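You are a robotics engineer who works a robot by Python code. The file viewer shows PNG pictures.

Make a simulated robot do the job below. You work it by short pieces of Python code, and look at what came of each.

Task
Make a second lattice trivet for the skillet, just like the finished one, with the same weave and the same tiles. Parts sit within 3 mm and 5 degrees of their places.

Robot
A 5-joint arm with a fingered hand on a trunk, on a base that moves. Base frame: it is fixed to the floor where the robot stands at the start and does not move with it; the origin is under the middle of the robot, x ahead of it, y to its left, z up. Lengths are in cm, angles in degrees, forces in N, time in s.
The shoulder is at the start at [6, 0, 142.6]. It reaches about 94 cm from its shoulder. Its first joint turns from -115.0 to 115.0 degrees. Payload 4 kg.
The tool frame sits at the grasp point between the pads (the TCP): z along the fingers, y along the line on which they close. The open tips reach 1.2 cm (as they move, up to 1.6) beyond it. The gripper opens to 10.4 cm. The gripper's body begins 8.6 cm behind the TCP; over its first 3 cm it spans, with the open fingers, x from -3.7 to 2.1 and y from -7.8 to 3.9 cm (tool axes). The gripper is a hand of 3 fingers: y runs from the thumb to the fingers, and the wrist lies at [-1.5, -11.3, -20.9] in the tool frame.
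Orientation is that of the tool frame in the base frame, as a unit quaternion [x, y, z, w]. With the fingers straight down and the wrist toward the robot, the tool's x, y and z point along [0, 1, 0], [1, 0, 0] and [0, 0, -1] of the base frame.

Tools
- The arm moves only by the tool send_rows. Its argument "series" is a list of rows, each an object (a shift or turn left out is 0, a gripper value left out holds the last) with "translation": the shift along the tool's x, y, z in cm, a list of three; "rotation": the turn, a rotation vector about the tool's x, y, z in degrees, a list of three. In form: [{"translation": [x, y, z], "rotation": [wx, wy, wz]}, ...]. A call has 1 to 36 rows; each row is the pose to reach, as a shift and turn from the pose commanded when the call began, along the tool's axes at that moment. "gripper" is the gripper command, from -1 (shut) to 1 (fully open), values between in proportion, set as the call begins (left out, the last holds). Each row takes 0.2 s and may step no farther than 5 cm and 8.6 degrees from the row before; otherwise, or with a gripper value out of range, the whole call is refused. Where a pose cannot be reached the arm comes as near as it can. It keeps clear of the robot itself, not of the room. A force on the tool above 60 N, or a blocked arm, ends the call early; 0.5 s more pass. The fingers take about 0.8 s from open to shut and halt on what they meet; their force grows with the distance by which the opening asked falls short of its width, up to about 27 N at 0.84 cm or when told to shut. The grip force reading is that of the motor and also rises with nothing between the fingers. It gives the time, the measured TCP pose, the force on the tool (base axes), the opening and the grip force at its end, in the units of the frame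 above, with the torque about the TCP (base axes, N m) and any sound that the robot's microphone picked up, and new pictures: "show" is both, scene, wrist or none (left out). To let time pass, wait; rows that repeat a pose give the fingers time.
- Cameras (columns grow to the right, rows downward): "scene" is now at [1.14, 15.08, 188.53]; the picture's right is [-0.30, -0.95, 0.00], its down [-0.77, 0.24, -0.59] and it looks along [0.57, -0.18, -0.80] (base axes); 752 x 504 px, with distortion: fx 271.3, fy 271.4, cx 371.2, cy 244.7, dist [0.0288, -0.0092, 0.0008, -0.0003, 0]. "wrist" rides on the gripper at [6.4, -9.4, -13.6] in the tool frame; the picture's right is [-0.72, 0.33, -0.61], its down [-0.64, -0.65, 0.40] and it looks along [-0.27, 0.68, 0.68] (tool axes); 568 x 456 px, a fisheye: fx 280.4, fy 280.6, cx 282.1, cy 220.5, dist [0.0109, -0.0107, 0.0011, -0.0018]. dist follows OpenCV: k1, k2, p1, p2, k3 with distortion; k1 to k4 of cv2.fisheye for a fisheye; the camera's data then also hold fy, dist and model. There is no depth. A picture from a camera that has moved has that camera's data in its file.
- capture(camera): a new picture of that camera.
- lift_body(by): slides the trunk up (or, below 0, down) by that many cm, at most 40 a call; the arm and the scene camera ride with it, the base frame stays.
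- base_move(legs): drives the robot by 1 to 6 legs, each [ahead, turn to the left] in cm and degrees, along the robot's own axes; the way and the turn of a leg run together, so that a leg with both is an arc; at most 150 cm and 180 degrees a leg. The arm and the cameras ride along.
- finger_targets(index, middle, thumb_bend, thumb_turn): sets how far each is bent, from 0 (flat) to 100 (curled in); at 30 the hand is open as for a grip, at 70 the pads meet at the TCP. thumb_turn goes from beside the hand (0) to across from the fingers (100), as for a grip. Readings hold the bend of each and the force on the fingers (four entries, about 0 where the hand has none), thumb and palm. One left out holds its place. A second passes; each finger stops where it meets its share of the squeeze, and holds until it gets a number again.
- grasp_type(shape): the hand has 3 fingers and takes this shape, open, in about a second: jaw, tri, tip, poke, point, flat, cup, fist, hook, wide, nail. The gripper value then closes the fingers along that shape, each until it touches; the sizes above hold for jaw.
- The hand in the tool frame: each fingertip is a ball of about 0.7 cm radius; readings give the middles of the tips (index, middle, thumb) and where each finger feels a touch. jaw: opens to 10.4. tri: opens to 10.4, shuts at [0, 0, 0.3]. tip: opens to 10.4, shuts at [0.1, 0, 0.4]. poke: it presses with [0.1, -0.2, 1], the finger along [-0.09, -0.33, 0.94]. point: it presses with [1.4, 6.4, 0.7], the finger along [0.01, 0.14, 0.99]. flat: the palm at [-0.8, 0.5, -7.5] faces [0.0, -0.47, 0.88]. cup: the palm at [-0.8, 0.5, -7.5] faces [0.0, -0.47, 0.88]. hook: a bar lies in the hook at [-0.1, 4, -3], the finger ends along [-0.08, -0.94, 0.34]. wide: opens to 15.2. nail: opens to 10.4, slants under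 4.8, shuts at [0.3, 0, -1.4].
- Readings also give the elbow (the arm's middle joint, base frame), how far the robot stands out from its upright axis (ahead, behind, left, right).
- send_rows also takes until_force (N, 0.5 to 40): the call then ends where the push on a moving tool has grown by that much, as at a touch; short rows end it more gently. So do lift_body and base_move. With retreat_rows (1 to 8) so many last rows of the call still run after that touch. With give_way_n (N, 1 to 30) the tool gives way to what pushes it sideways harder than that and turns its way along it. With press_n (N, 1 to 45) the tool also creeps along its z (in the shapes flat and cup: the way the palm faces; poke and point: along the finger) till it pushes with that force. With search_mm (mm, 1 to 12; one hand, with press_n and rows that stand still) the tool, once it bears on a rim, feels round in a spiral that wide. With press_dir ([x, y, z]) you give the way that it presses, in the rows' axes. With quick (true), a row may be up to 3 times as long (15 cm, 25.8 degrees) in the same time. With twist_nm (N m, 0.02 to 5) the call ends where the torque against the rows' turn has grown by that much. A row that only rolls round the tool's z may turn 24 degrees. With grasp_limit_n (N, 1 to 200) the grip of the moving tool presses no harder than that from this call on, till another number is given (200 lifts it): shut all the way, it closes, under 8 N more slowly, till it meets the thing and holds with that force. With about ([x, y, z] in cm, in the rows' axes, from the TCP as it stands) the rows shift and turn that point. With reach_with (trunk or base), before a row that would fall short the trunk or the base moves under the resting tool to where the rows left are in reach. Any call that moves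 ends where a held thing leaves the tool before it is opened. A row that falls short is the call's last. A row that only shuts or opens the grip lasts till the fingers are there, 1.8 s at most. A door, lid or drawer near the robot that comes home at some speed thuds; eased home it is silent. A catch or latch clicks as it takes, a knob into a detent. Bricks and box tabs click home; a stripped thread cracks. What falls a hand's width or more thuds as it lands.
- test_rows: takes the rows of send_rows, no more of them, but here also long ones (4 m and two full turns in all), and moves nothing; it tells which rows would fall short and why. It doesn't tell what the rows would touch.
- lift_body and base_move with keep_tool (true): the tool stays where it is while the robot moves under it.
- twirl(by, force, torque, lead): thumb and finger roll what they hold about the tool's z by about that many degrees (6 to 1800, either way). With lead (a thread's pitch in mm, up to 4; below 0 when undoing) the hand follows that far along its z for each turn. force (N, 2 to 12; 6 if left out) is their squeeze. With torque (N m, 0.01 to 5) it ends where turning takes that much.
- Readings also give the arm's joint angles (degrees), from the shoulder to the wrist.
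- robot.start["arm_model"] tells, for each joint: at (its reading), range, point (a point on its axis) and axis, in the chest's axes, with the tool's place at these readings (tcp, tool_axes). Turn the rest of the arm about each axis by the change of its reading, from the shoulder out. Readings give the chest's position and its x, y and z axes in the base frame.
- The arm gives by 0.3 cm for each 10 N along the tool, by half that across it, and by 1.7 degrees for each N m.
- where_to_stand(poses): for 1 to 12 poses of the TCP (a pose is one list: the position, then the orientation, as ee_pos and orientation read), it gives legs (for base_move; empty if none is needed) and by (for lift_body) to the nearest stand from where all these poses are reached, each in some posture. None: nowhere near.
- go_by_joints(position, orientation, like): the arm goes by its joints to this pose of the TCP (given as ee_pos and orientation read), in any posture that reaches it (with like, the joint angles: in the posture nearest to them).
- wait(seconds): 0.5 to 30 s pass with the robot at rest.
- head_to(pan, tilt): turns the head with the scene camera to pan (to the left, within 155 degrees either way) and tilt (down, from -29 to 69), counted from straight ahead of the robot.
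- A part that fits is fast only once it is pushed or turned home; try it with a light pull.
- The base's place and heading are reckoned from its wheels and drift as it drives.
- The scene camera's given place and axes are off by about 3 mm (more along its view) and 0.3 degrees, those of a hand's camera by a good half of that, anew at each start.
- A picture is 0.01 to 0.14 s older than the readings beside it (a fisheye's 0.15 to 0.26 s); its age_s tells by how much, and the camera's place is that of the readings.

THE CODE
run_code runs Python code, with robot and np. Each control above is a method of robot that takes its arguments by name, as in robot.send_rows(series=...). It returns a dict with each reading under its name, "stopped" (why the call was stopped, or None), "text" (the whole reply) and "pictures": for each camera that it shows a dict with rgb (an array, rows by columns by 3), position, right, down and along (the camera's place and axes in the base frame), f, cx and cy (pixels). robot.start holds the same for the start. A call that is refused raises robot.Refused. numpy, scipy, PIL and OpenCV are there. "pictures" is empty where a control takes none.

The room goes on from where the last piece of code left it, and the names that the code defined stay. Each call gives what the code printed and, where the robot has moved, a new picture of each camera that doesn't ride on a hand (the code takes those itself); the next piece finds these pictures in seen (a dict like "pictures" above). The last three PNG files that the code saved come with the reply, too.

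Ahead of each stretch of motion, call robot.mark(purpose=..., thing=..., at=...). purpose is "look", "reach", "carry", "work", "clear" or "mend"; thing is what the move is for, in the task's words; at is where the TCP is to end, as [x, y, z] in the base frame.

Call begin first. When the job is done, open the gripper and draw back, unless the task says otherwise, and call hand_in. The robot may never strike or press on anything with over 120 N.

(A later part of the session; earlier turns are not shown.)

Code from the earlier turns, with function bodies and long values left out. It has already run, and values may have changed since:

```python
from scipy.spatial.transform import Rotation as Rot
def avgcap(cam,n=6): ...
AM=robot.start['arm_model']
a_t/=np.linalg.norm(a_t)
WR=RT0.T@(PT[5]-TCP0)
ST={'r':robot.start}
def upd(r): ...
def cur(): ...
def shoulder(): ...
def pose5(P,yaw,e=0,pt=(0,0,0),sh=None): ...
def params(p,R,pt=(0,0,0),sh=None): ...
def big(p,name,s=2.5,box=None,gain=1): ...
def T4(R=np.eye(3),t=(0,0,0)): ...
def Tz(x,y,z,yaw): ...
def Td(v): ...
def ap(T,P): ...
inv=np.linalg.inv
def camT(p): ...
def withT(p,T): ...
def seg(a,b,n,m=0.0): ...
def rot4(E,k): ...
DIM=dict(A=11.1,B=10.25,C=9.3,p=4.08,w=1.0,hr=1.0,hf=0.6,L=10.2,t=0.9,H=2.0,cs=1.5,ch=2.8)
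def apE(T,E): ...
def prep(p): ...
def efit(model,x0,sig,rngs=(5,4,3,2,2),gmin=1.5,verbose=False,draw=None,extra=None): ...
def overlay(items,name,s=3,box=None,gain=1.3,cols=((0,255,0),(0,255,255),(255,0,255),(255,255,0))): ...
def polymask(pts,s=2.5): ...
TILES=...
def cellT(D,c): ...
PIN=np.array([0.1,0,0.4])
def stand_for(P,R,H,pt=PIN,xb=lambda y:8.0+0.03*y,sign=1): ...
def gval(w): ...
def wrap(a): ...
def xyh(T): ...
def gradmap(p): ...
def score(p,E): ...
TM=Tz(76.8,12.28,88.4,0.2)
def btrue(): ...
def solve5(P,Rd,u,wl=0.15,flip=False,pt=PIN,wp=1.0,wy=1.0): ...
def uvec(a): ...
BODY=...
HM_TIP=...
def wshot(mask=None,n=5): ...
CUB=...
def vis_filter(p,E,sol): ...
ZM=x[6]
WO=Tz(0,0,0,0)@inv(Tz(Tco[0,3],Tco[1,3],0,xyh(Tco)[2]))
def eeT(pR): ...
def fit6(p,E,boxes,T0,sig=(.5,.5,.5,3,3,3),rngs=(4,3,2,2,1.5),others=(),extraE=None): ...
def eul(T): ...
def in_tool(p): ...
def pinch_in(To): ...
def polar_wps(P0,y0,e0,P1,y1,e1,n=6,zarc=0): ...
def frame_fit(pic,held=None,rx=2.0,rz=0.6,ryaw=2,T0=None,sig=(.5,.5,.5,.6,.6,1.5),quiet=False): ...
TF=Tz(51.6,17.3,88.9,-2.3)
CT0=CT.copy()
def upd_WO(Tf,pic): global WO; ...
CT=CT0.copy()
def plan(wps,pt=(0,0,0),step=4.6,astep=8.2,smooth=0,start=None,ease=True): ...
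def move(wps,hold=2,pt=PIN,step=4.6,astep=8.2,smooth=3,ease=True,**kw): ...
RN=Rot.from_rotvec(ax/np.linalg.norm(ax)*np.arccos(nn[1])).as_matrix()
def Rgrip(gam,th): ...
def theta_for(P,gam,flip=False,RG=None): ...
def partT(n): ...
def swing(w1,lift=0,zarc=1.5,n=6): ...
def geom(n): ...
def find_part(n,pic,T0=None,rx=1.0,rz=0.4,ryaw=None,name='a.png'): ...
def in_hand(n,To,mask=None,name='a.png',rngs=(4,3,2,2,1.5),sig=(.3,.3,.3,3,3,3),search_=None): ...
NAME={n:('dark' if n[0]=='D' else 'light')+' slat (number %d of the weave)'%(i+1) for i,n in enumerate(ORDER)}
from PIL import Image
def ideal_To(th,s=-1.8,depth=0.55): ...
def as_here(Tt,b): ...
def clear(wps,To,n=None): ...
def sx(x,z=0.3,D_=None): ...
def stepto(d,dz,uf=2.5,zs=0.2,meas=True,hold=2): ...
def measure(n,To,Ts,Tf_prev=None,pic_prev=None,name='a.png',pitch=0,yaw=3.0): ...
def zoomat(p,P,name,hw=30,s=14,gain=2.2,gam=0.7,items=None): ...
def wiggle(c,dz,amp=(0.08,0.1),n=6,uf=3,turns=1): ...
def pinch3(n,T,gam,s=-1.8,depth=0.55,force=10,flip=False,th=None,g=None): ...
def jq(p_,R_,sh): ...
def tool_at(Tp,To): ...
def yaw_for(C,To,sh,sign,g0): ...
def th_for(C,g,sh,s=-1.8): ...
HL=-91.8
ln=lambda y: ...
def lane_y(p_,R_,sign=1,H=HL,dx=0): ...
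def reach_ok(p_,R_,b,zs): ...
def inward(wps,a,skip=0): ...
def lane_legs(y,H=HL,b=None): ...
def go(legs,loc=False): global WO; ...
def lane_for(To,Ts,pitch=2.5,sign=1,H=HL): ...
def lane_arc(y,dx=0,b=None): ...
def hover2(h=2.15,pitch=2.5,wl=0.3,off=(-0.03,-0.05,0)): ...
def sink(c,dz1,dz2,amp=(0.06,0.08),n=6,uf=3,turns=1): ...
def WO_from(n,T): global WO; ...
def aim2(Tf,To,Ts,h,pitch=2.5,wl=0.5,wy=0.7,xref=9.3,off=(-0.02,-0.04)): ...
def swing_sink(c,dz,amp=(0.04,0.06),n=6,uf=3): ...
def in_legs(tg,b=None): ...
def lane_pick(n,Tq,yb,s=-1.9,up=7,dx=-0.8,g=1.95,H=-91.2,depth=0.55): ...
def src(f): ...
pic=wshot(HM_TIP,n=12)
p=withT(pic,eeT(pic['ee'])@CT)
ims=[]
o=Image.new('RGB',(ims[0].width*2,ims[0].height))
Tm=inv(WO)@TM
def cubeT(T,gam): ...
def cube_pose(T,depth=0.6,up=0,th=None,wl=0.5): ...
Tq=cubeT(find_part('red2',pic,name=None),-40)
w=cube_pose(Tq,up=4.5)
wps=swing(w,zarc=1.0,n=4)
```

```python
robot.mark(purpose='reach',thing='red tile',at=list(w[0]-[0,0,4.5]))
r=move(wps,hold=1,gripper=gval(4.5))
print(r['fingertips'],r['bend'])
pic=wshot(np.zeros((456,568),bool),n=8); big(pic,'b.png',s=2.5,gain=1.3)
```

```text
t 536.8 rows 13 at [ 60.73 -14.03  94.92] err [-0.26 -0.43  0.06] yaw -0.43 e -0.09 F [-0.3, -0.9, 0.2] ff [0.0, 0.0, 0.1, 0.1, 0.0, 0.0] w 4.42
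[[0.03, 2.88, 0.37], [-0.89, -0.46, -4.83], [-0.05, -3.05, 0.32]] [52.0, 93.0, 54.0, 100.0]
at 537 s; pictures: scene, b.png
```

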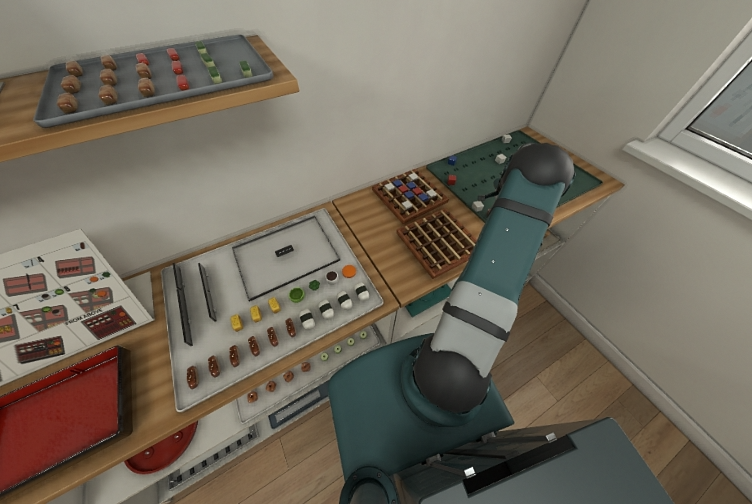

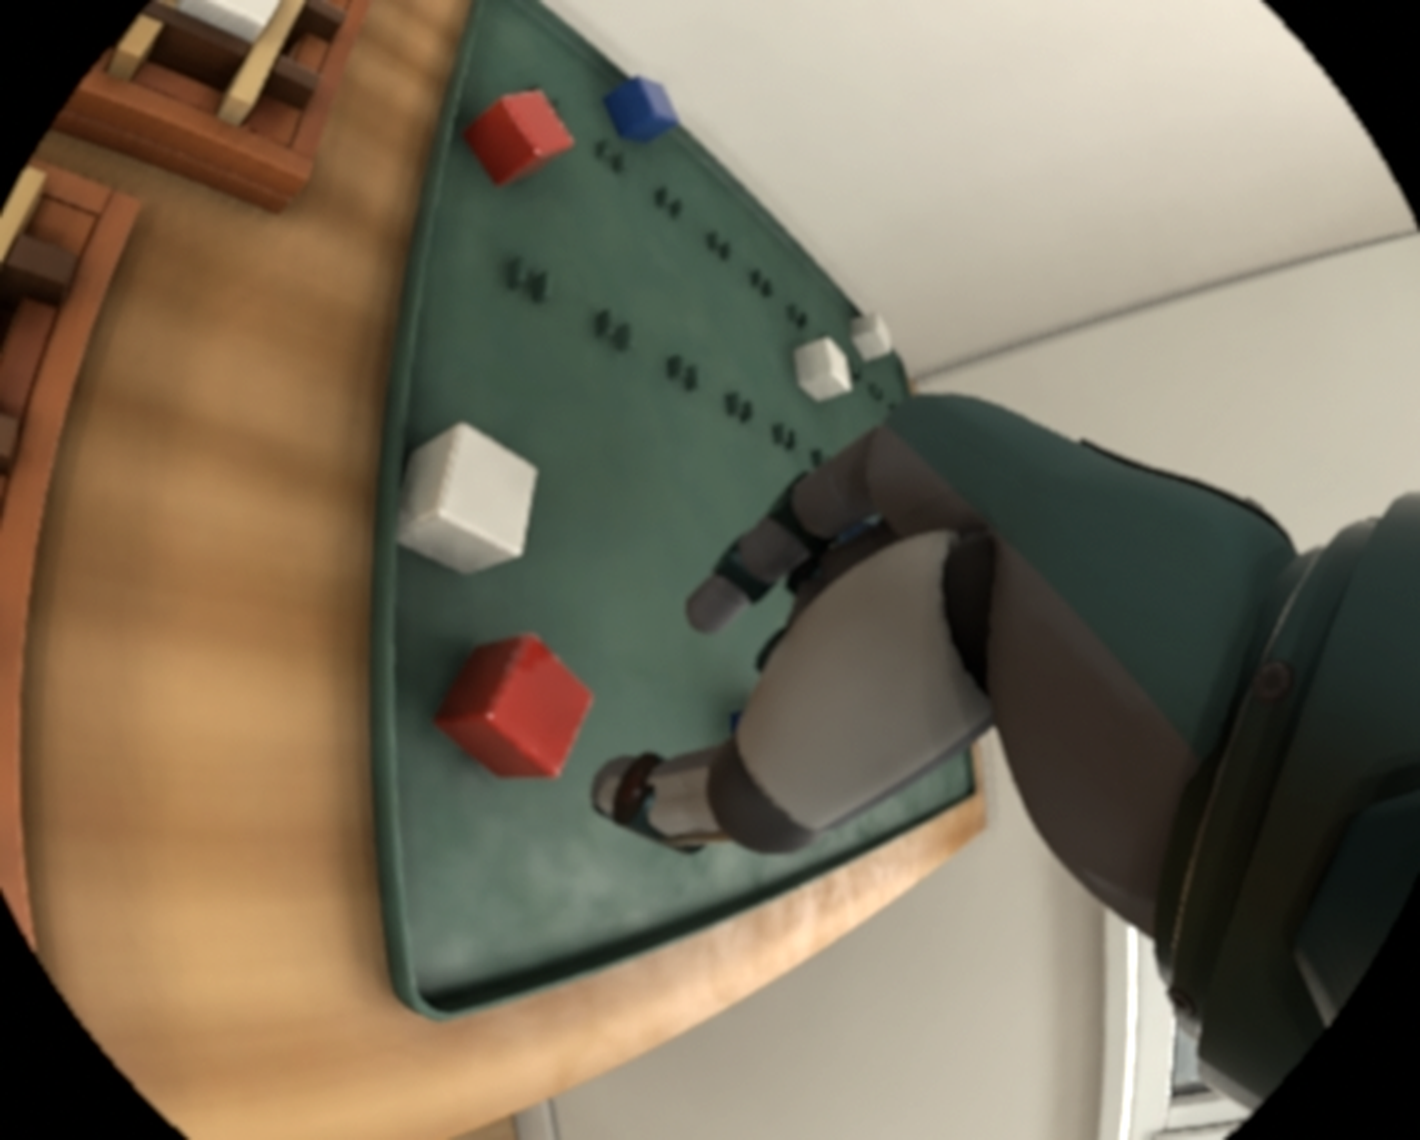

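```python
PO=[(680,605),(700,582),(725,552),(775,497),(800,468),(880,422),(920,388),(980,393),(1090,433),(1250,493),(1300,548),(1420,483),(1420,1140),(1200,1140),(1163,1000),(1153,937),(1058,862),(990,732),(815,840),(775,860),(725,848),(690,858),(640,841),(587,812),(585,778),(608,752),(650,747),(700,745),(728,712),(752,660),(785,612),(780,590),(752,608),(727,636),(693,639)]
HM_CUB=polymask([PO]); pic['mask']=HM_CUB
p=withT(pic,eeT(pic['ee'])@CT)
def cube_edges2(c,cb,h):
    E=[seg((c,-c,h),(c,c,h),9,.3),seg((cb,-cb,0),(cb,cb,0),7,.3),seg((cb,cb,0),(c,c,h),7,.3)]
    E=np.vstack(E); return np.vstack([rot4(E,k) for k in range(4)])
for n in ['red2','white1']:
    T=find_part(n,pic,T0=(Tq if n=='red2' else None),name=None)
    def md(x):
        T_=T@Tz(x[0],x[1],ZM+x[6]-T[2,3],x[2]); c,cb,h=x[3:6]; return [(p,apE(T_,cube_edges2(c,cb,h)),[(T_,[((-cb,-cb,0),(cb,cb,h))])])]
    x,info=efit(md,[0,0,0,1.52,1.5,2.6,0],[.5,.5,3,.1,.1,.2,.02],rngs=(3,2,2,1.5,1.5)); print(n,np.round(x,3).tolist(),info['inl'],np.round(info['sd'],3).tolist()); overlay(md(x),'a.png' if n=='red2' else 'c.png',gain=1.5)
```

```text
red2 score 0.73 inl 0.80 n 51 [ 60.73 -13.5   87.98] [-0.07  0.01 47.98] moved [-0.1   0.26 -0.38]
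red2 [0.308, 0.29, 0.107, 1.491, 1.438, 2.704, -0.001] 0.8985507246376812 [0.045, 0.04, 0.718, 0.014, 0.029, 0.066, 0.02]
white1 score 0.81 inl 0.73 n 48 [ 67.01 -12.21  88.23] [ -0.08  -0.05 -21.48] moved [ 0.17 -0.42 -0.13]
white1 [-0.159, 0.139, 2.023, 1.541, 1.451, 2.695, -0.0] 0.8888888888888888 [0.043, 0.041, 0.752, 0.012, 0.03, 0.062, 0.02]
at 537 s; pictures: a.png, c.png
```

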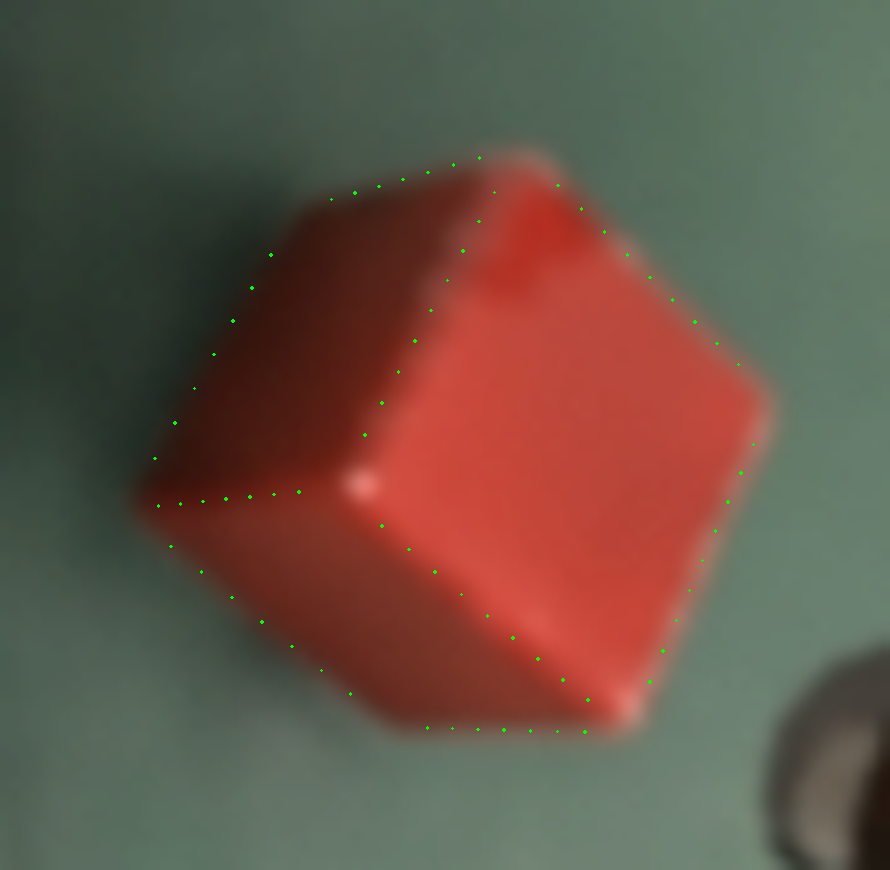

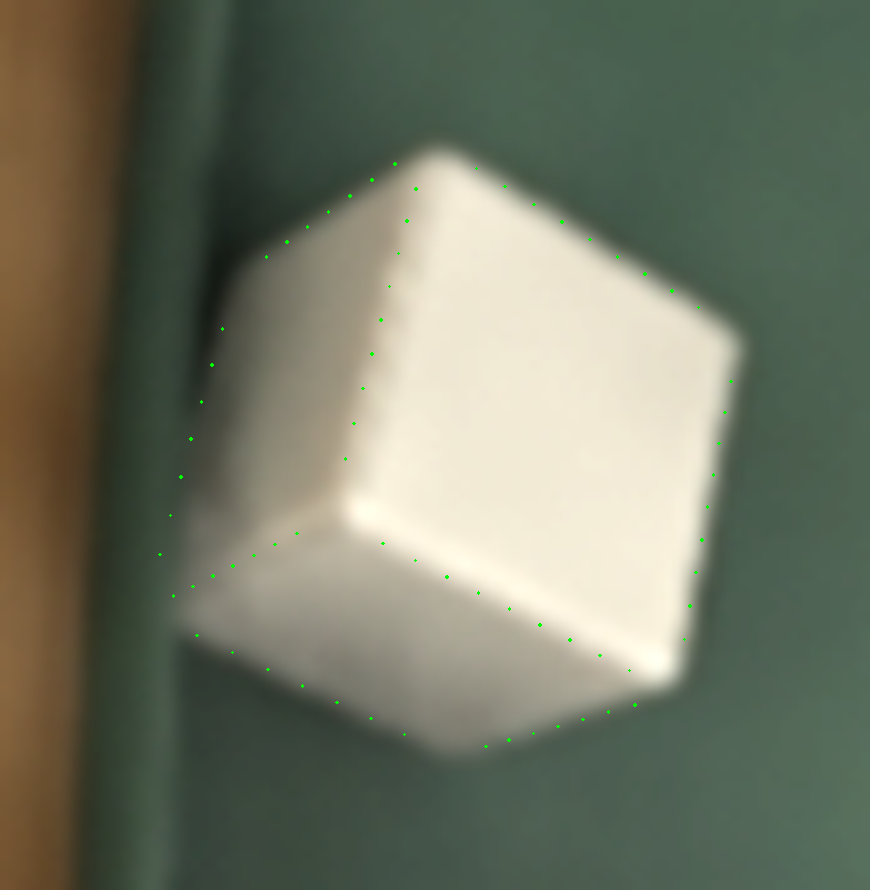

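```python
rc=robot.capture(camera='wrist'); print([k for k in rc.keys()]); print(rc['text'][:600])
print(pic['position'], ap(eeT(cur()),CT0[:3,3]), ap(eeT(cur()),[6.4,-9.4,-13.6]))
```

```text
['stopped', 'text', 'taken', 'pictures']
taken
[ 61.05   0.51 105.95] [ 60.86   0.17 105.98] [ 60.86   0.17 105.98]
at 537 s; pictures: none, as the robot has not moved
```

```python
q=rc['pictures']['wrist']; print(list(map(float,q['position'])),list(map(float,q['right'])),list(map(float,q['down'])),list(map(float,q['along'])))
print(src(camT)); print(np.round(CT0,5).tolist())
Te=camT(q)@inv(CT0); print(np.round(inv(eeT(cur()))@Te,4).tolist())
```

```text
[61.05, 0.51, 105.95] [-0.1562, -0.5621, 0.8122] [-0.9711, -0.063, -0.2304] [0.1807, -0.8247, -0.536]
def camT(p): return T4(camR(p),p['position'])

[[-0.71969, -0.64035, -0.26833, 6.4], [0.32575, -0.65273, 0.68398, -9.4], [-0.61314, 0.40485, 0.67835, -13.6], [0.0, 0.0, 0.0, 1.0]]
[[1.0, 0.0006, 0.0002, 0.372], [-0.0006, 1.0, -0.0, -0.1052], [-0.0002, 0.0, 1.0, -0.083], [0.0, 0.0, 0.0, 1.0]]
at 537 s; pictures: none, as the robot has not moved
```

```python
def sync(q=None):
    q=robot.capture(camera='wrist')['pictures']['wrist'] if q is None else q
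    Te=camT(q)@inv(CT0); r=dict(ST['r']); r['ee_pos']=list(Te[:3,3]); r['orientation']=list(Rot.from_matrix(Te[:3,:3]).as_quat()); ST['r']=r
def wshot(mask=None,n=5):
    robot.capture(camera='wrist'); p=avgcap('wrist',n); sync(p); p['mask']=HM_TIP if mask is None else mask; prep(p); gradmap(p); p['ee']=cur(); p['WO']=WO.copy(); return p
DIM['cs']=1.51; DIM['ch']=2.65
def cube_edges(D,full=True):
    c,h=D['cs'],D['ch']; E=[seg((c,-c,h),(c,c,h),9 if full else 7,.3)]
    if full: E+=[seg((c-.04,-c,0),(c-.04,c,0),7,.35),seg((c-.02,c-.02,0),(c-.02,c-.02,h),7,.3)]
    E=np.vstack(E); return np.vstack([rot4(E,k) for k in range(4)])
def find_cube(n,pic,T0=None,z=None,name='a.png',rx=1.0):
    T=find_part(n,pic,T0=T0,rx=rx,name=None); p=withT(pic,eeT(pic['ee'])@CT); E,bx=geom(n); z=ZM if z is None else z
    v=T[:3,3]+[0,0,1.3]-p['position']; T=Tz(*(T[:3,3]+v*(z-T[2,3])/v[2]),xyh(T)[2])
    T,info,m=fit6(p,E,bx,T,sig=(.5,.5,.04,.2,.2,3),rngs=(3,2,2,1.5)); print('  on the mat:',T[:3,3],'yaw %.1f inl %.2f'%(xyh(T)[2],info['inl']),'true',xyh(WO@T))
    if name: overlay(m,name,gain=1.5)
    return T
pic=wshot(HM_CUB,n=8)
Tq=find_cube('red2',pic,Tq)
Tw=find_cube('white1',pic,name=None)
Tr=find_cube('red1',pic,name=None)
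Tb_=find_cube('blue2',pic,name=None)
```

```text
red2 score 0.75 inl 0.88 n 56 [ 60.91 -12.97  88.11] [-0.12  0.06 48.04] moved [ 0.41  0.48 -0.24]
  on the mat: [ 60.93 -12.75  88.34] yaw 48.7 inl 0.75 true [50.67 -7.45 53.37]
white1 score 0.83 inl 0.82 n 55 [ 67.1  -11.63  88.42] [ -0.07  -0.08 -22.05] moved [0.07 0.16 0.06]
  on the mat: [ 67.13 -11.67  88.37] yaw -21.9 inl 0.82 true [ 56.76  -5.87 -17.18]
red1 score 0.79 inl 0.74 n 57 [ 83.87 -14.83  88.49] [  0.04  -0.1  -47.57] moved [-0.09  0.04  0.14]
  on the mat: [ 84.03 -14.93  88.37] yaw -47.4 inl 0.70 true [ 73.87  -7.73 -42.67]
blue2 score 0.68 inl 0.95 n 58 [ 93.99 -25.57  88.01] [ 0.01  0.02 23.2 ] moved [ 0.51 -0.82 -0.35]
  on the mat: [ 93.27 -25.    88.35] yaw 24.9 inl 0.91 true [ 83.9  -17.02  29.59]
at 537 s; pictures: a.png
```

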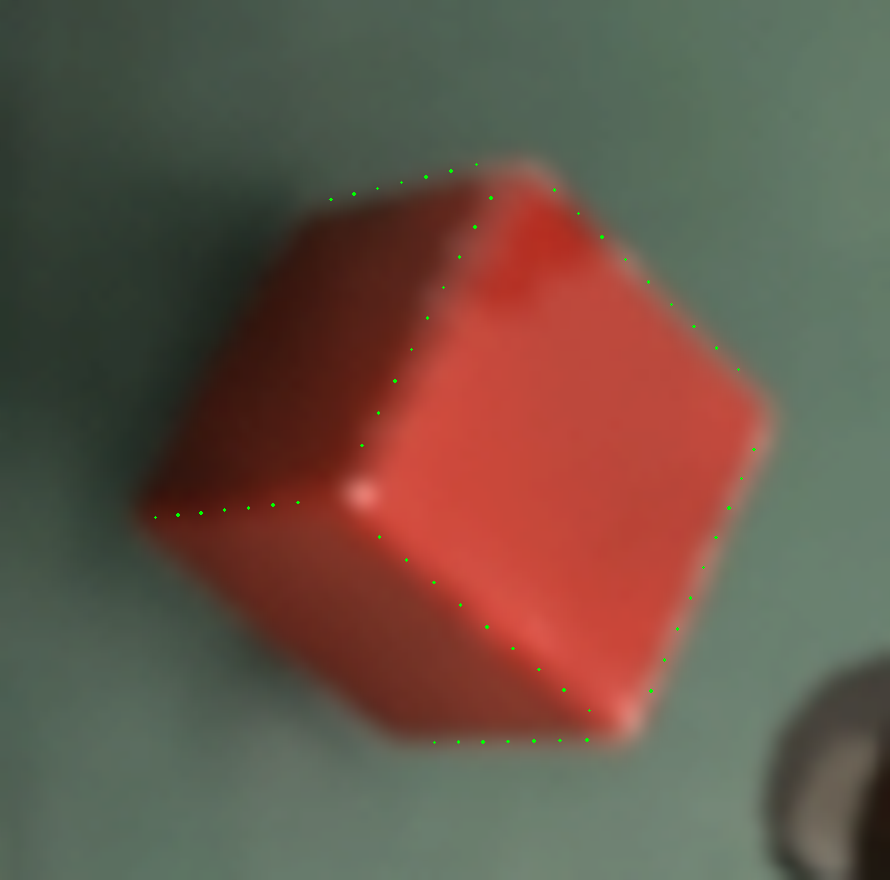

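```python
def cube_boxes(D): c=D['cs']-0.045; return [((-c,-c,0),(c,c,D['ch']))]
Tq=find_cube('red2',pic,Tq,name=None)
for n_,T_ in (('white1',Tw),('red1',Tr),('blue2',Tb_)): CUB[n_]=list(xyh(WO@T_))
w=cube_pose(Tq,depth=0.6)
robot.mark(purpose='reach',thing='red tile',at=list(w[0]))
r=move([w],hold=2,step=1.0,until_force=3)
To,pic=in_hand('red2',inv(eeT(cur()))@Tq,mask=HM_CUB,sig=(.15,.15,.06,.3,.3,1))
big(pic,'b.png',s=2.5,gain=1.3)
```

```text
red2 score 0.73 inl 0.87 n 70 [ 60.91 -12.85  88.23] [ 0.04  0.01 48.06] moved [-0.09 -0.06 -0.11]
  on the mat: [ 60.92 -12.75  88.34] yaw 48.5 inl 0.80 true [50.66 -7.45 53.14]
theta -17.6 (free -17.6) err [0. 0. 0.] wrist dist 57.0 [ 60.92 -12.75  90.39]
t 539.6 rows 8 at [ 60.85 -12.78  90.55] err [-0.07 -0.03  0.16] yaw -0.10 e -0.03 F [0.08, 0.08, -0.12] ff [0.1, 0.0, 0.0, 0.1, 0.0, 0.1] w 4.42
in hand: score 0.61 inl 0.75 n 44 pinch in part [0.09 0.02 2.21] world angles [ 0.2  -0.03 48.5 ]
at 540 s; pictures: scene, a.png, b.png
```

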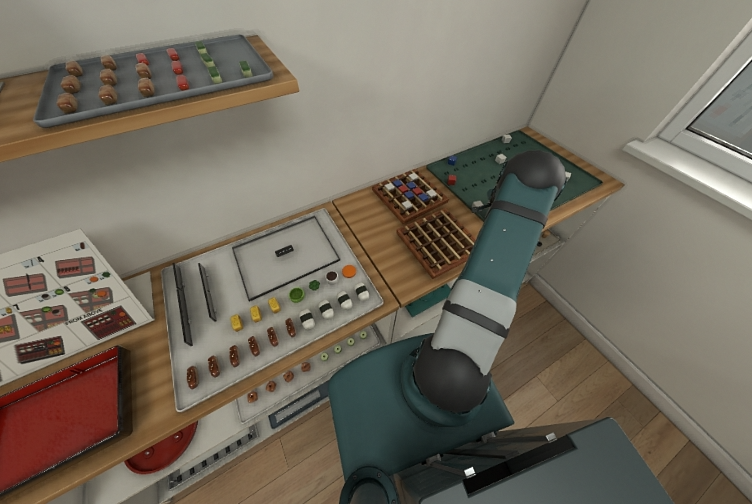

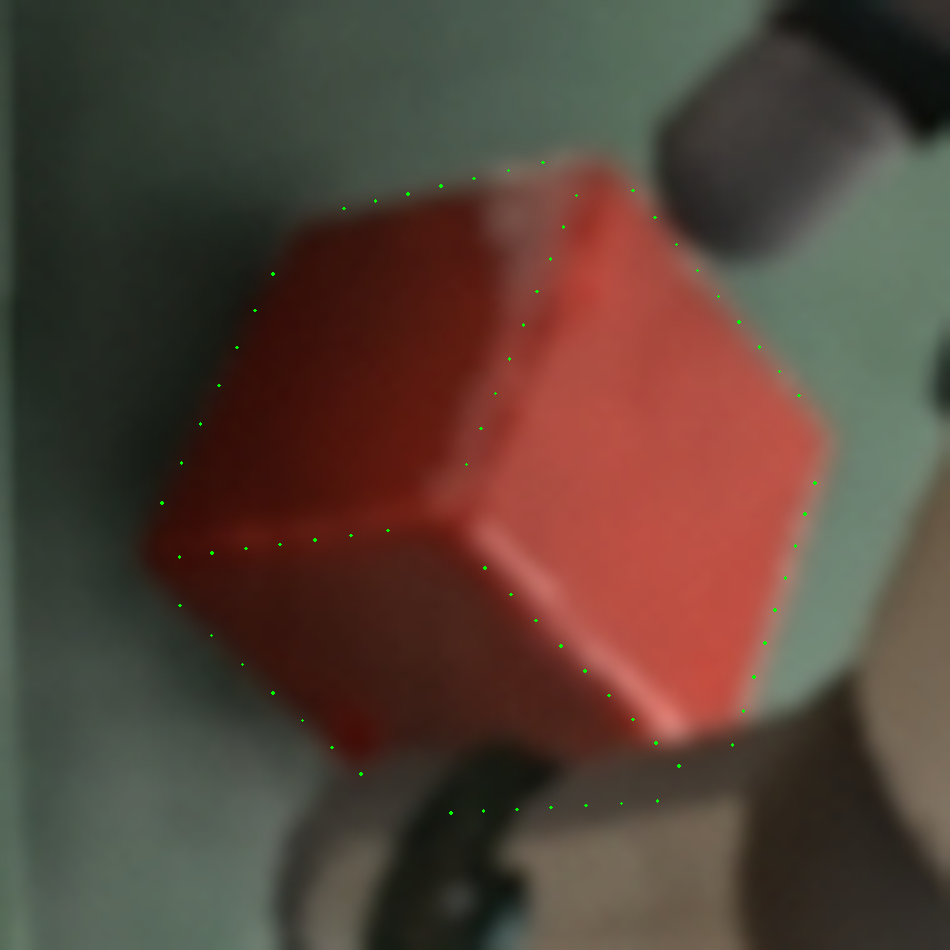

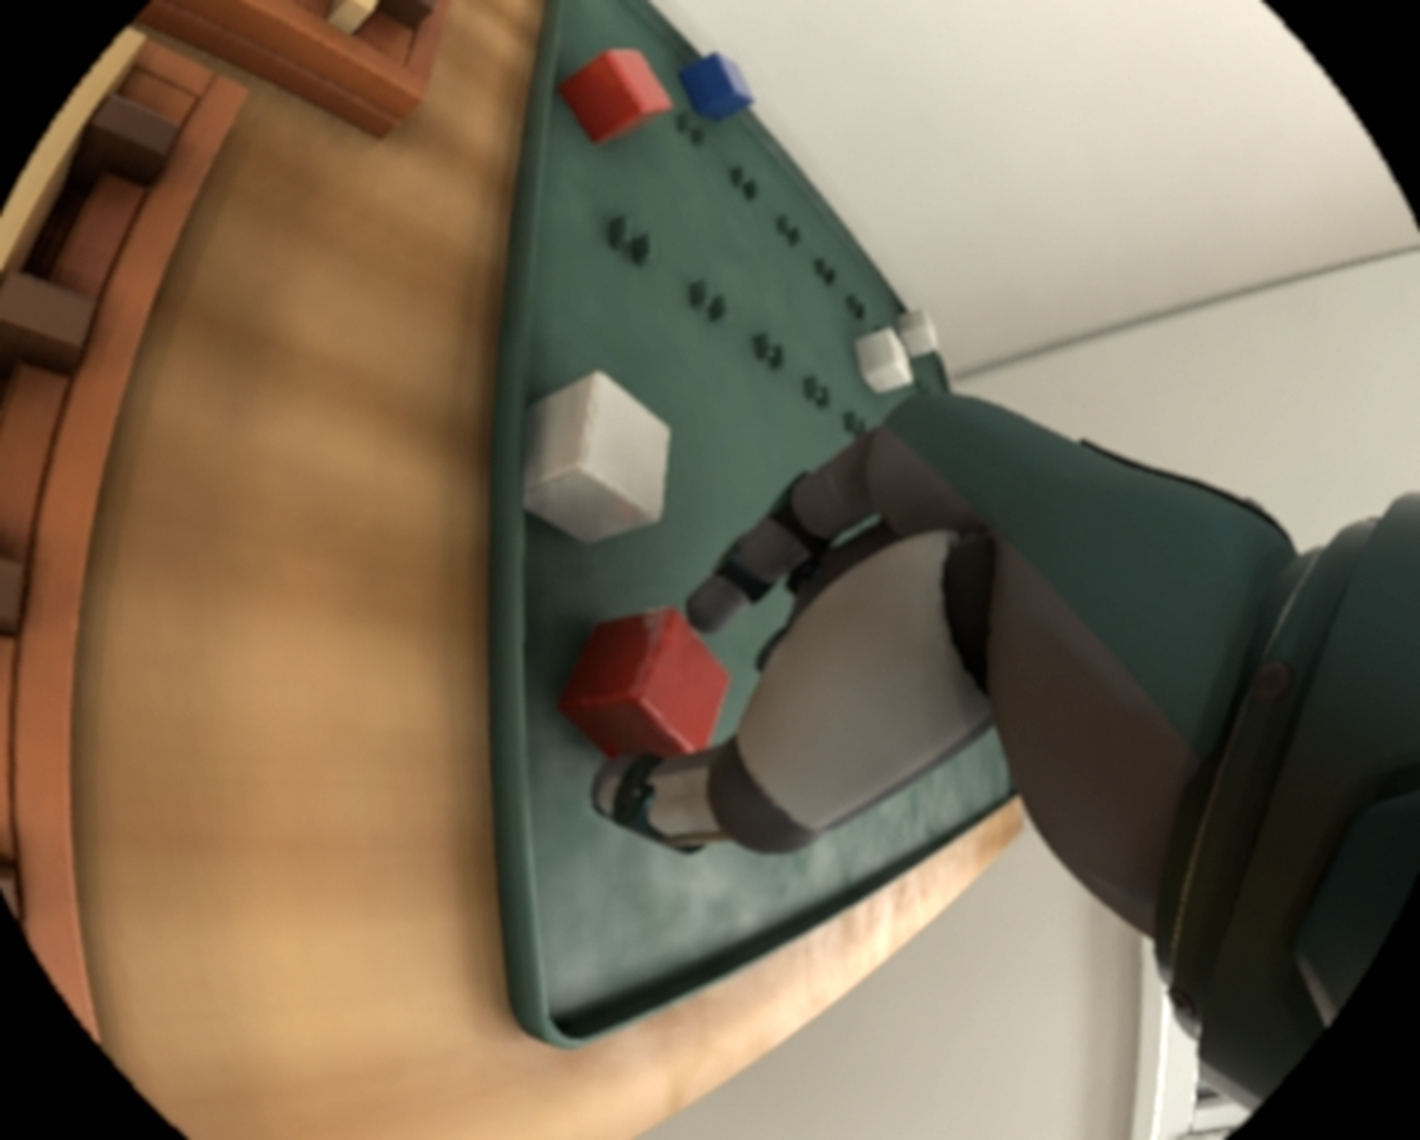

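```python
dz=cur()[1].T@np.array([0,0,-0.1])
r=upd(robot.send_rows(series=[{'translation':[float(v) for v in dz],'rotation':[0,0,0]}]*4,gripper=-1,grasp_limit_n=10))
print(r['text'])
pic=wshot(HM_CUB); big(pic,'b.png',s=2.5,gain=1.3)
```

```text
t: 540.9
ee_pos: [60.97, -12.71, 90.84]
orientation: [0.911, 0.382, -0.131, 0.082]
ft_force: [-0.5, -0.4, -0.3]
mean force: [0.06, -0.18, -0.09]
ft_torque: [-0.01, -0.01, -0.01]
grip_width: 2.91
grasp_force: 10.3
shape: tip
bend: [58.0, 94.0, 60.0, 100.0]
finger forces: [5.8, 0.0, 0.0, 0.1, 5.8, 0.1]
fingertips: [[-0.02, 2.12, 0.42], [-0.87, -0.34, -4.92], [0.01, -1.98, 0.31]]
touch: [[0.01, 1.72, 0.41], -, [0.04, -1.33, 0.28]]
joint angles: [45.8, 56.8, 0.0, 82.9, 0.0, -2.7, -26.1]
elbow: [44.25, 22.56, 135.27]
joints allow a turn about the tool's z of: [0.0, 0.0]
trunk travel left (down, up): [-71.1, 27.9]
robot x, y, heading: [25.79, 51.81, -18.7]
stands out: [59.4, 28.6, 32.6, 52.9]
chest position: [25.62, 52.07, 119.85]
chest axes: [[0.9467, -0.3221, -0.0001], [0.3221, 0.9467, 0.0001], [0.0, -0.0002, 1.0]]
head pan, tilt: [-17.4, 53.5]
stops so far: 2
at 541 s; pictures: scene, b.png
```

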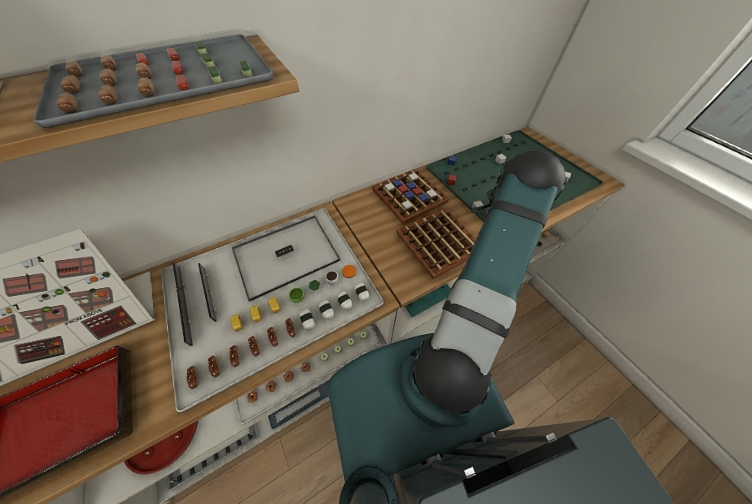

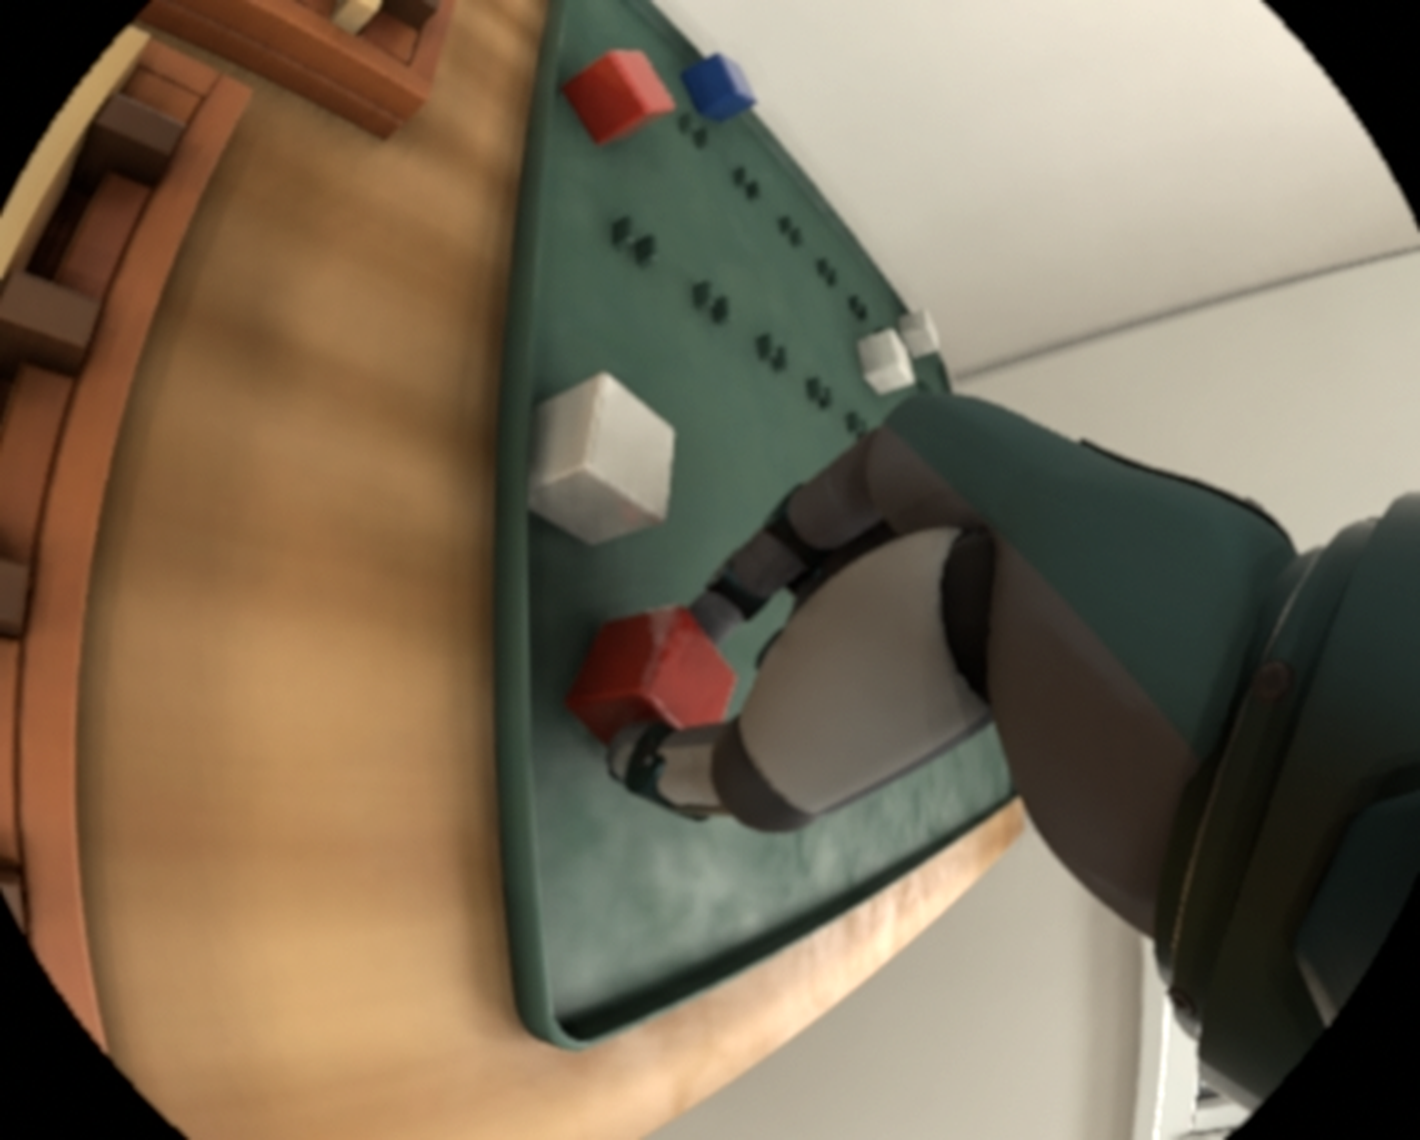

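```python
PH=[(684,606),(705,585),(728,558),(770,505),(795,478),(880,422),(920,388),(980,393),(1090,433),(1250,493),(1300,548),(1420,483),(1420,1140),(1200,1140),(1163,1000),(1153,937),(1058,862),(990,732),(815,822),(778,840),(725,826),(695,828),(650,808),(603,778),(602,742),(625,720),(665,716),(700,722),(733,712),(748,660),(778,612),(772,600),(752,622),(722,652)]
HM_HELD=polymask([PH])
def touches():
    t=ST['r'].get('touch'); 
    try: return np.array(t[0],float),np.array(t[2],float)
    except Exception: return None
def cube_in(To,pic=None,name='a.png',sig=(.2,.2,.06,2,2,3),rngs=(3,2,2,1.5)):
    pic=wshot(HM_HELD) if pic is None else pic; p=in_tool(pic); E,bx=cube_edges(DIM),cube_boxes(DIM); c=np.array([0,0,pinch_in(To)[2]]); tc=touches()
    f=lambda x:To@T4(t=c)@Td(x)@T4(t=-c)
    md=lambda x:[(p,apE(f(x),E),[(f(x),bx)])]
    ex=None if tc is None or tc[0].shape!=(3,) or tc[1].shape!=(3,) else (lambda x:np.array([ap(inv(f(x)),(tc[0]+tc[1])/2)[1]/0.03]))
    x,info=efit(md,np.zeros(6),sig,rngs=rngs,extra=ex); T=f(x)
    print('in hand: score %.2f inl %.2f n %d'%(score(p,vis_filter(*md(x)[0])),info['inl'],info['n']),'pinch in tile',pinch_in(T),'angles',eul(eeT(cur())@T),'touch',None if ex is None else [ap(inv(T),v) for v in tc])
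    if name: overlay(md(x),name,gain=1.5)
    return T,pic,md(x)
To,pic,_=cube_in(inv(eeT(cur()))@Tq)
def cell_tool(c,To,k,h=0,tilt=0):
    return tool_at(TF@cellT(DIM,c)@Tz(0,0,DIM['H']+h,90*k)@Td([0,0,0,0,tilt,0]),To)
def cell_stand(c,To,k=1,H=HL,xb=ln,tilt=0):
    p_,R_=cell_tool(c,To,k,tilt=tilt); b=np.r_[stand_for(p_+R_@PIN,R_,H,xb=xb)[0],H]; print(c,'stand',b,np.round(jq(p_,R_,np.r_[b[:2]+6*uvec(H)[:2],shoulder()[2]]))); return b
for c in [(2,1),(1,2)]: cell_stand(c,To)
# which white cell suits white1 from such a stand?
def az_miss(n,c,b,gam=None):
    sh=np.r_[b[:2]+6*uvec(b[2])[:2],shoulder()[2]]; v=CUB[n]; az=np.degrees(np.arctan2(v[1]-sh[1],v[0]-sh[0]))
    g=v[2]+90*np.round(((az-5 if gam is None else gam)-v[2])/90)+90; th=th_for([v[0],v[1],ZM+0.7],g,sh,s=0); Ti=ideal_To(th,s=0,depth=-0.1)
    q=jq(*tool_at(Tz(v[0],v[1],ZM,g),Ti),sh); out=[]
    for k in (0,1,2):
        p_,R_=cell_tool(c,Ti,k); a=R_@a_t; d=p_+R_@WR-sh; out.append((wrap(np.degrees(np.arctan2(a[1],a[0])-np.arctan2(d[1],d[0]))),k,np.round(jq(p_,R_,sh))))
    m=min(out,key=lambda o:abs(o[0])); print(n,c,'theta %.0f pick'%th,np.round(q),'miss %.1f k %d place'%m[:2],m[2]); return th,Ti,m
for y in (44,49):
    for c in [(3,3),(0,0),(0,3)]: az_miss('white1',c,np.array([ln(y),y,HL]))
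```

```text
in hand: score 0.54 inl 0.93 n 42 pinch in tile [0.23 0.18 2.11] angles [ 1.02 -0.53 47.05] touch [array([ 0.11, -1.53,  2.24]), array([0.23, 1.52, 2.15])]
(2, 1) stand [  4.38  47.77 -91.8 ] [ 41. 120. -23. -24. -26.  40.]
(1, 2) stand [  4.21  42.14 -91.8 ] [ 37. 129. -28. -24. -26.  36.]
white1 (3, 3) theta -17 pick [ 56.  85.  -4. -40. -25.  55.] miss 2.4 k 1 place [ 47. 108. -14. -27. -27.  46.]
white1 (0, 0) theta -17 pick [ 56.  85.  -4. -40. -25.  55.] miss -8.4 k 1 place [ 32. 138. -31. -16. -19.  31.]
white1 (0, 3) theta -17 pick [ 56.  85.  -4. -40. -25.  55.] miss 10.6 k 1 place [ 37. 129. -25. -35. -33.  36.]
white1 (3, 3) theta -20 pick [ 59.  77.  -2. -43. -29.  58.] miss 3.7 k 1 place [ 49. 104. -13. -31. -32.  48.]
white1 (0, 0) theta -20 pick [ 59.  77.  -2. -43. -29.  58.] miss -4.5 k 1 place [ 33. 136. -32. -23. -26.  32.]
white1 (0, 3) theta -20 pick [ 59.  77.  -2. -43. -29.  58.] miss 12.5 k 1 place [ 39. 125. -24. -40. -38.  38.]
at 541 s; pictures: a.png
```

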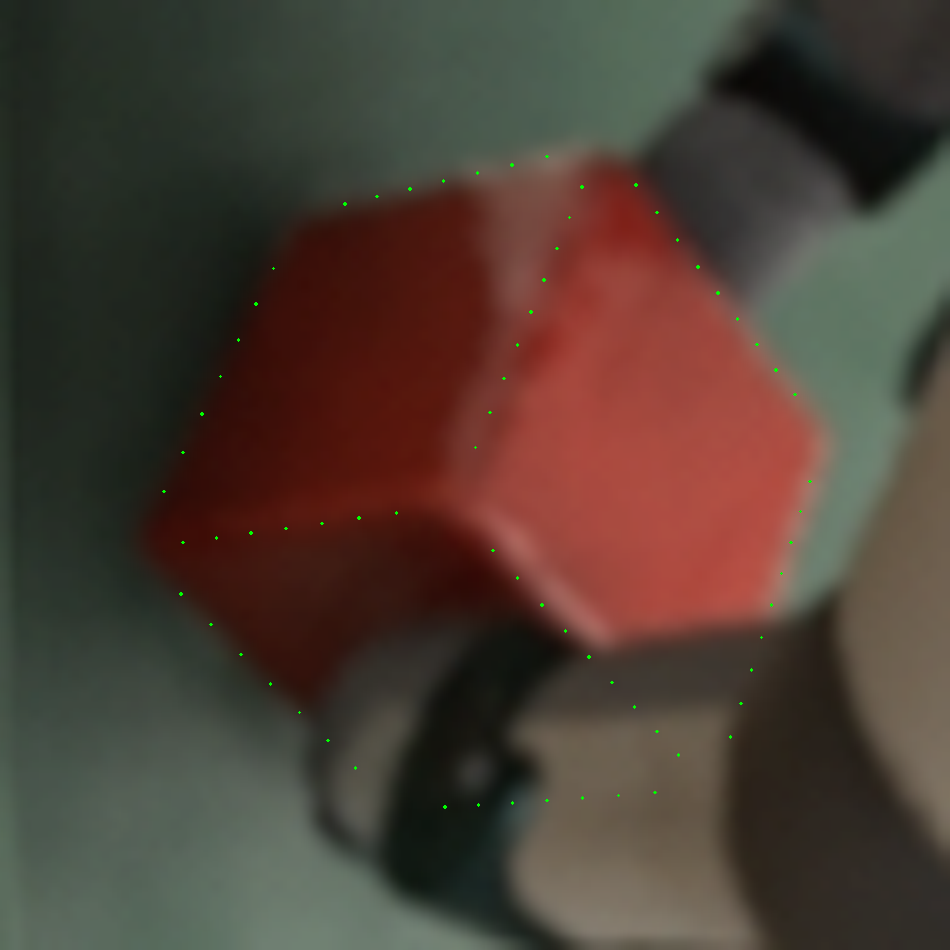

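```python
GT={'n':'red2','To':To,'c':(2,1),'k':1}
bt=np.array([ln(47.2),47.2,HL]); legs=lane_legs(47.2); print(legs)
p_,R_=cell_tool((2,1),To,1,h=4.5); Tt=as_here(eeT((p_,R_)),bt); wf=params(Tt[:3,3],Tt[:3,:3],PIN)[:3]
P,yaw,e,az,d=params(*cur(),PIN)
wps=polar_wps(P+[0,0,4],yaw,e,wf[0]+[0,0,2],wf[1],wf[2],n=8,zarc=2.5)[:4]
wps=[(P+[0,0,4.5],yaw,e)]+wps
for p_,R_ in plan(wps,PIN,4.6,8.2,3): print(np.round(ap(WO,p_+R_@PIN),1), np.round(jq(p_,R_,shoulder())))
```

```text
[[np.float64(-9.986054197695752), np.float64(-77.78227193513878)], [np.float64(14.20235934021835), 0]]
[50.8 -7.5 91.5] [ 57.  83.  -2. -64. -26.  56.]
[51.2 -7.1 94.3] [ 56.  84.  -0. -64. -26.  56.]
[54.2 -4.2 95.3] [ 56.  87.  -1. -61. -26.  55.]
[57.4 -1.2 95.6] [ 55.  89.  -1. -57. -26.  55.]
[60.6  1.9 95.9] [ 54.  90.  -1. -53. -26.  54.]
[63.6  5.2 96.2] [ 54.  91.  -2. -50. -26.  54.]
[66.   8.9 96.6] [ 53.  93.  -2. -46. -26.  53.]
[68.4 12.6 97. ] [ 53.  94.  -3. -42. -26.  53.]
[70.7 16.4 97.3] [ 52.  95.  -3. -38. -26.  52.]
[72.6 20.4 97.7] [ 52.  96.  -3. -34. -26.  52.]
[73.9 24.6 98. ] [ 51.  98.  -4. -30. -26.  51.]
[75.2 28.8 98.4] [ 50. 100.  -4. -27. -26.  50.]
[76.5 33.1 98.7] [ 50. 100.  -4. -23. -26.  50.]
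[77.  37.5 99. ] [ 49. 102.  -5. -19. -26.  49.]
[77.2 41.7 99.2] [ 49. 104.  -5. -15. -26.  49.]
[77.4 45.  99.4] [ 48. 104.  -5. -12. -26.  48.]
[77.5 47.4 99.5] [ 48. 105.  -5.  -9. -26.  48.]
[77.6 48.9 99.6] [ 48. 105.  -5.  -8. -26.  48.]
[77.6 49.4 99.6] [ 48. 105.  -5.  -8. -26.  48.]
at 541 s; pictures: none, as the robot has not moved
```

```python
sh=shoulder(); rad=np.linalg.norm((wf[0]-sh)[:2]); az1=az+36
P1=np.r_[sh[:2]+rad*uvec(az1)[:2],98.5]; wps=[(P+[0,0,4.5],yaw,e)]+polar_wps(P+[0,0,4.5],yaw,e,P1,yaw+36,e,n=4,zarc=1)
print(ap(WO,P1),rad)
robot.mark(purpose='carry',thing='red tile',at=list(ap(inv(WO),ap(TF@cellT(DIM,(2,1)),[0,0,3]))))
move(wps,hold=0)
go(legs,loc=True); sync()
To,pic,_=cube_in(To)
cell_stand((2,1),To); print(btrue())
```

```text
[65.29 31.08 98.5 ] 53.855430324162576
t 544.2 rows 14 at [78.39 24.46 98.25] err [-0.26  0.01 -0.25] yaw 0.17 e -0.22 F [-0.1, 0.7, -1.0] ff [8.1, 0.1, 0.1, 0.0, 8.1, 0.0] w 2.73
legs [[-10.0, -77.8], [14.2, 0.0]] stopped None plan [  4.36  47.2  -91.8 ] odo [  4.01  47.25 -90.32]
loc score 0.63 inl 0.82 base true [  3.33  47.56 -91.77]
in hand: score 0.75 inl 0.88 n 42 pinch in tile [0.23 0.14 2.02] angles [ 1.14 -2.63  5.42] touch [array([ 0.26, -1.52,  2.23]), array([0.31, 1.56, 1.97])]
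(2, 1) stand [  4.4   48.35 -91.8 ] [ 41. 120. -24. -24. -29.  40.]
[  3.33  47.56 -91.77]
at 550 s; pictures: scene, a.png
```

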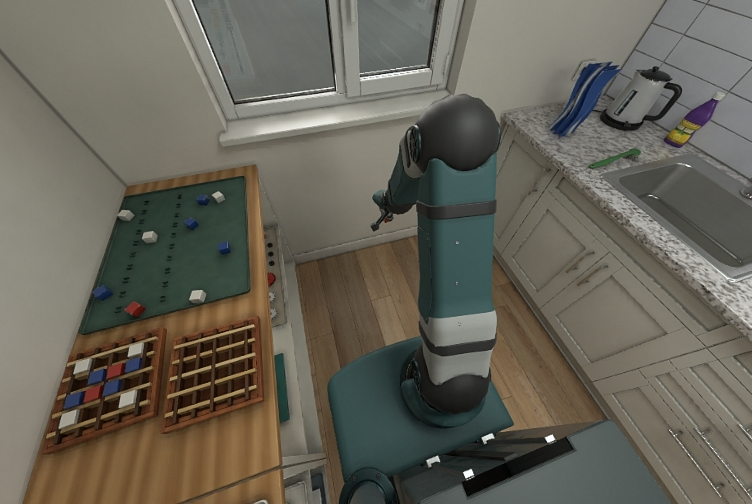

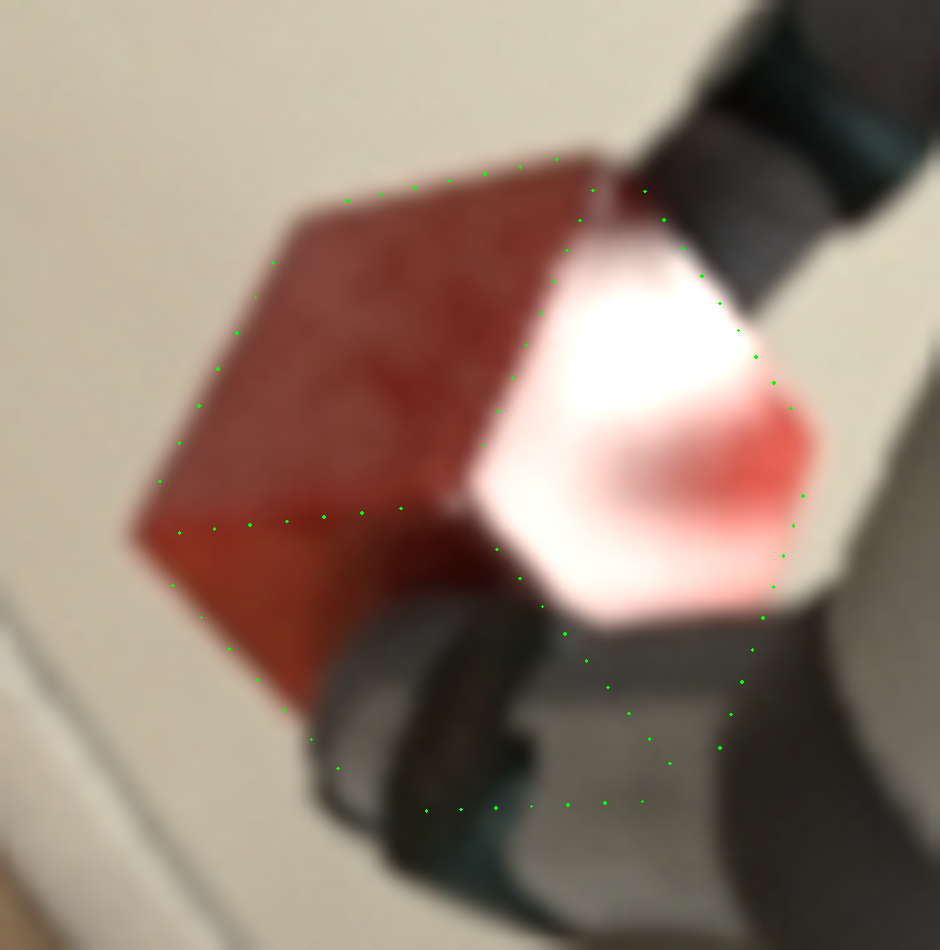

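```python
GT['To']=To
def seatT(): return cellT(DIM,GT['c'])@Tz(0,0,0,90*GT['k'])
def caim(h,off=(0,0),tilt=(0,0),dyaw=0,Tw=None,wl=1,wp=0.4,wy=2):
    """waypoint with the tile's bottom h above the slats' top"""
    Tw=inv(WO)@TF if Tw is None else Tw; To=GT['To']
    Td_=Tw@seatT()@Tz(off[0],off[1],DIM['H']+h,dyaw)@Td([0,0,0,tilt[0],tilt[1],0]); Tt=Td_@inv(To); pt=To[:3,3]
    yaw,e,er,d=solve5(Td_[:3,3],Tt[:3,:3],Td_[:3,0],wl=wl,pt=pt,wp=wp,wy=wy); p,R=pose5(Td_[:3,3],yaw,e,pt)
    print('aim: tilt x %.1f y %.1f yaw %.1f, wrist dist %.1f'%(tilt[0]+er[0],tilt[1]+er[1],dyaw+er[2],d)); return (p+R@PIN,yaw,e)
def cerr():
    D_=inv(seatT())@inv(GT['Tf'])@GT['To']; GT['D']=D_; a=eul(D_)
    print('tile vs cell: bottom x %.2f y %.2f above slats %.2f | tilt x %.1f y %.1f yaw %.1f'%(D_[0,3],D_[1,3],D_[2,3]-DIM['H'],*a)); return D_
def cmeas(first=False,name='a.png',sig=(.15,.15,.05,1.5,2,3),fit=True):
    pic=wshot(HM_HELD,n=6)
    if fit: To,_,m=cube_in(GT['To'],pic,name=None,sig=sig); GT['To']=To
    else: To=GT['To']; m=[(in_tool(pic),apE(To,cube_edges(DIM)),[(To,cube_boxes(DIM))])]
    held=(To,[((-1.7,-1.7,-.1),(1.7,1.7,2.8))])
    if first: Tf,mf=frame_fit(pic,held,rx=1.4,rz=0.6,ryaw=2)
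    else: Tf,mf=frame_fit(pic,held,rx=0.2,rz=0,ryaw=0,T0=inv(eeT(cur()))@GT['Tw'])
    GT['Tf']=Tf; GT['Tw']=eeT(cur())@Tf; GT['pic']=pic
    if name: overlay(mf+m,name,s=7,box=(170,190,370,360),gain=1.5)
    return cerr()
w=caim(2.0)
wps=swing(w,zarc=1.5,n=5)
robot.mark(purpose='carry',thing='red tile',at=list(w[0]-[0,0,3]))
move(wps,hold=1)
cmeas(first=True); upd_WO(GT['Tf'],GT['pic'])
```

```text
aim: tilt x -0.1 y -0.9 yaw 0.0, wrist dist 41.0
t 554.1 rows 20 at [67.55 14.7  95.43] err [0.11 0.04 0.3 ] yaw -0.18 e 0.09 F [0.8, -0.7, -1.5] ff [7.7, 0.0, 0.0, 0.0, 7.7, 0.0] w 2.51
in hand: score 0.45 inl 0.59 n 39 pinch in tile [0.3  0.16 2.02] angles [ 0.06 -1.42 88.04] touch [array([ 0.1 , -1.59,  2.18]), array([0.32, 1.57, 2.06])]
frame: score 0.77 inl 0.79 n 834 odo [65.07 12.94 89.29] [ 0.49  0.17 -5.56]
tile vs cell: bottom x -0.26 y -0.57 above slats 2.16 | tilt x -0.1 y -0.9 yaw 3.6
base true [  3.64  47.28 -91.74] frame z 89.29
at 554 s; pictures: scene, a.png
```

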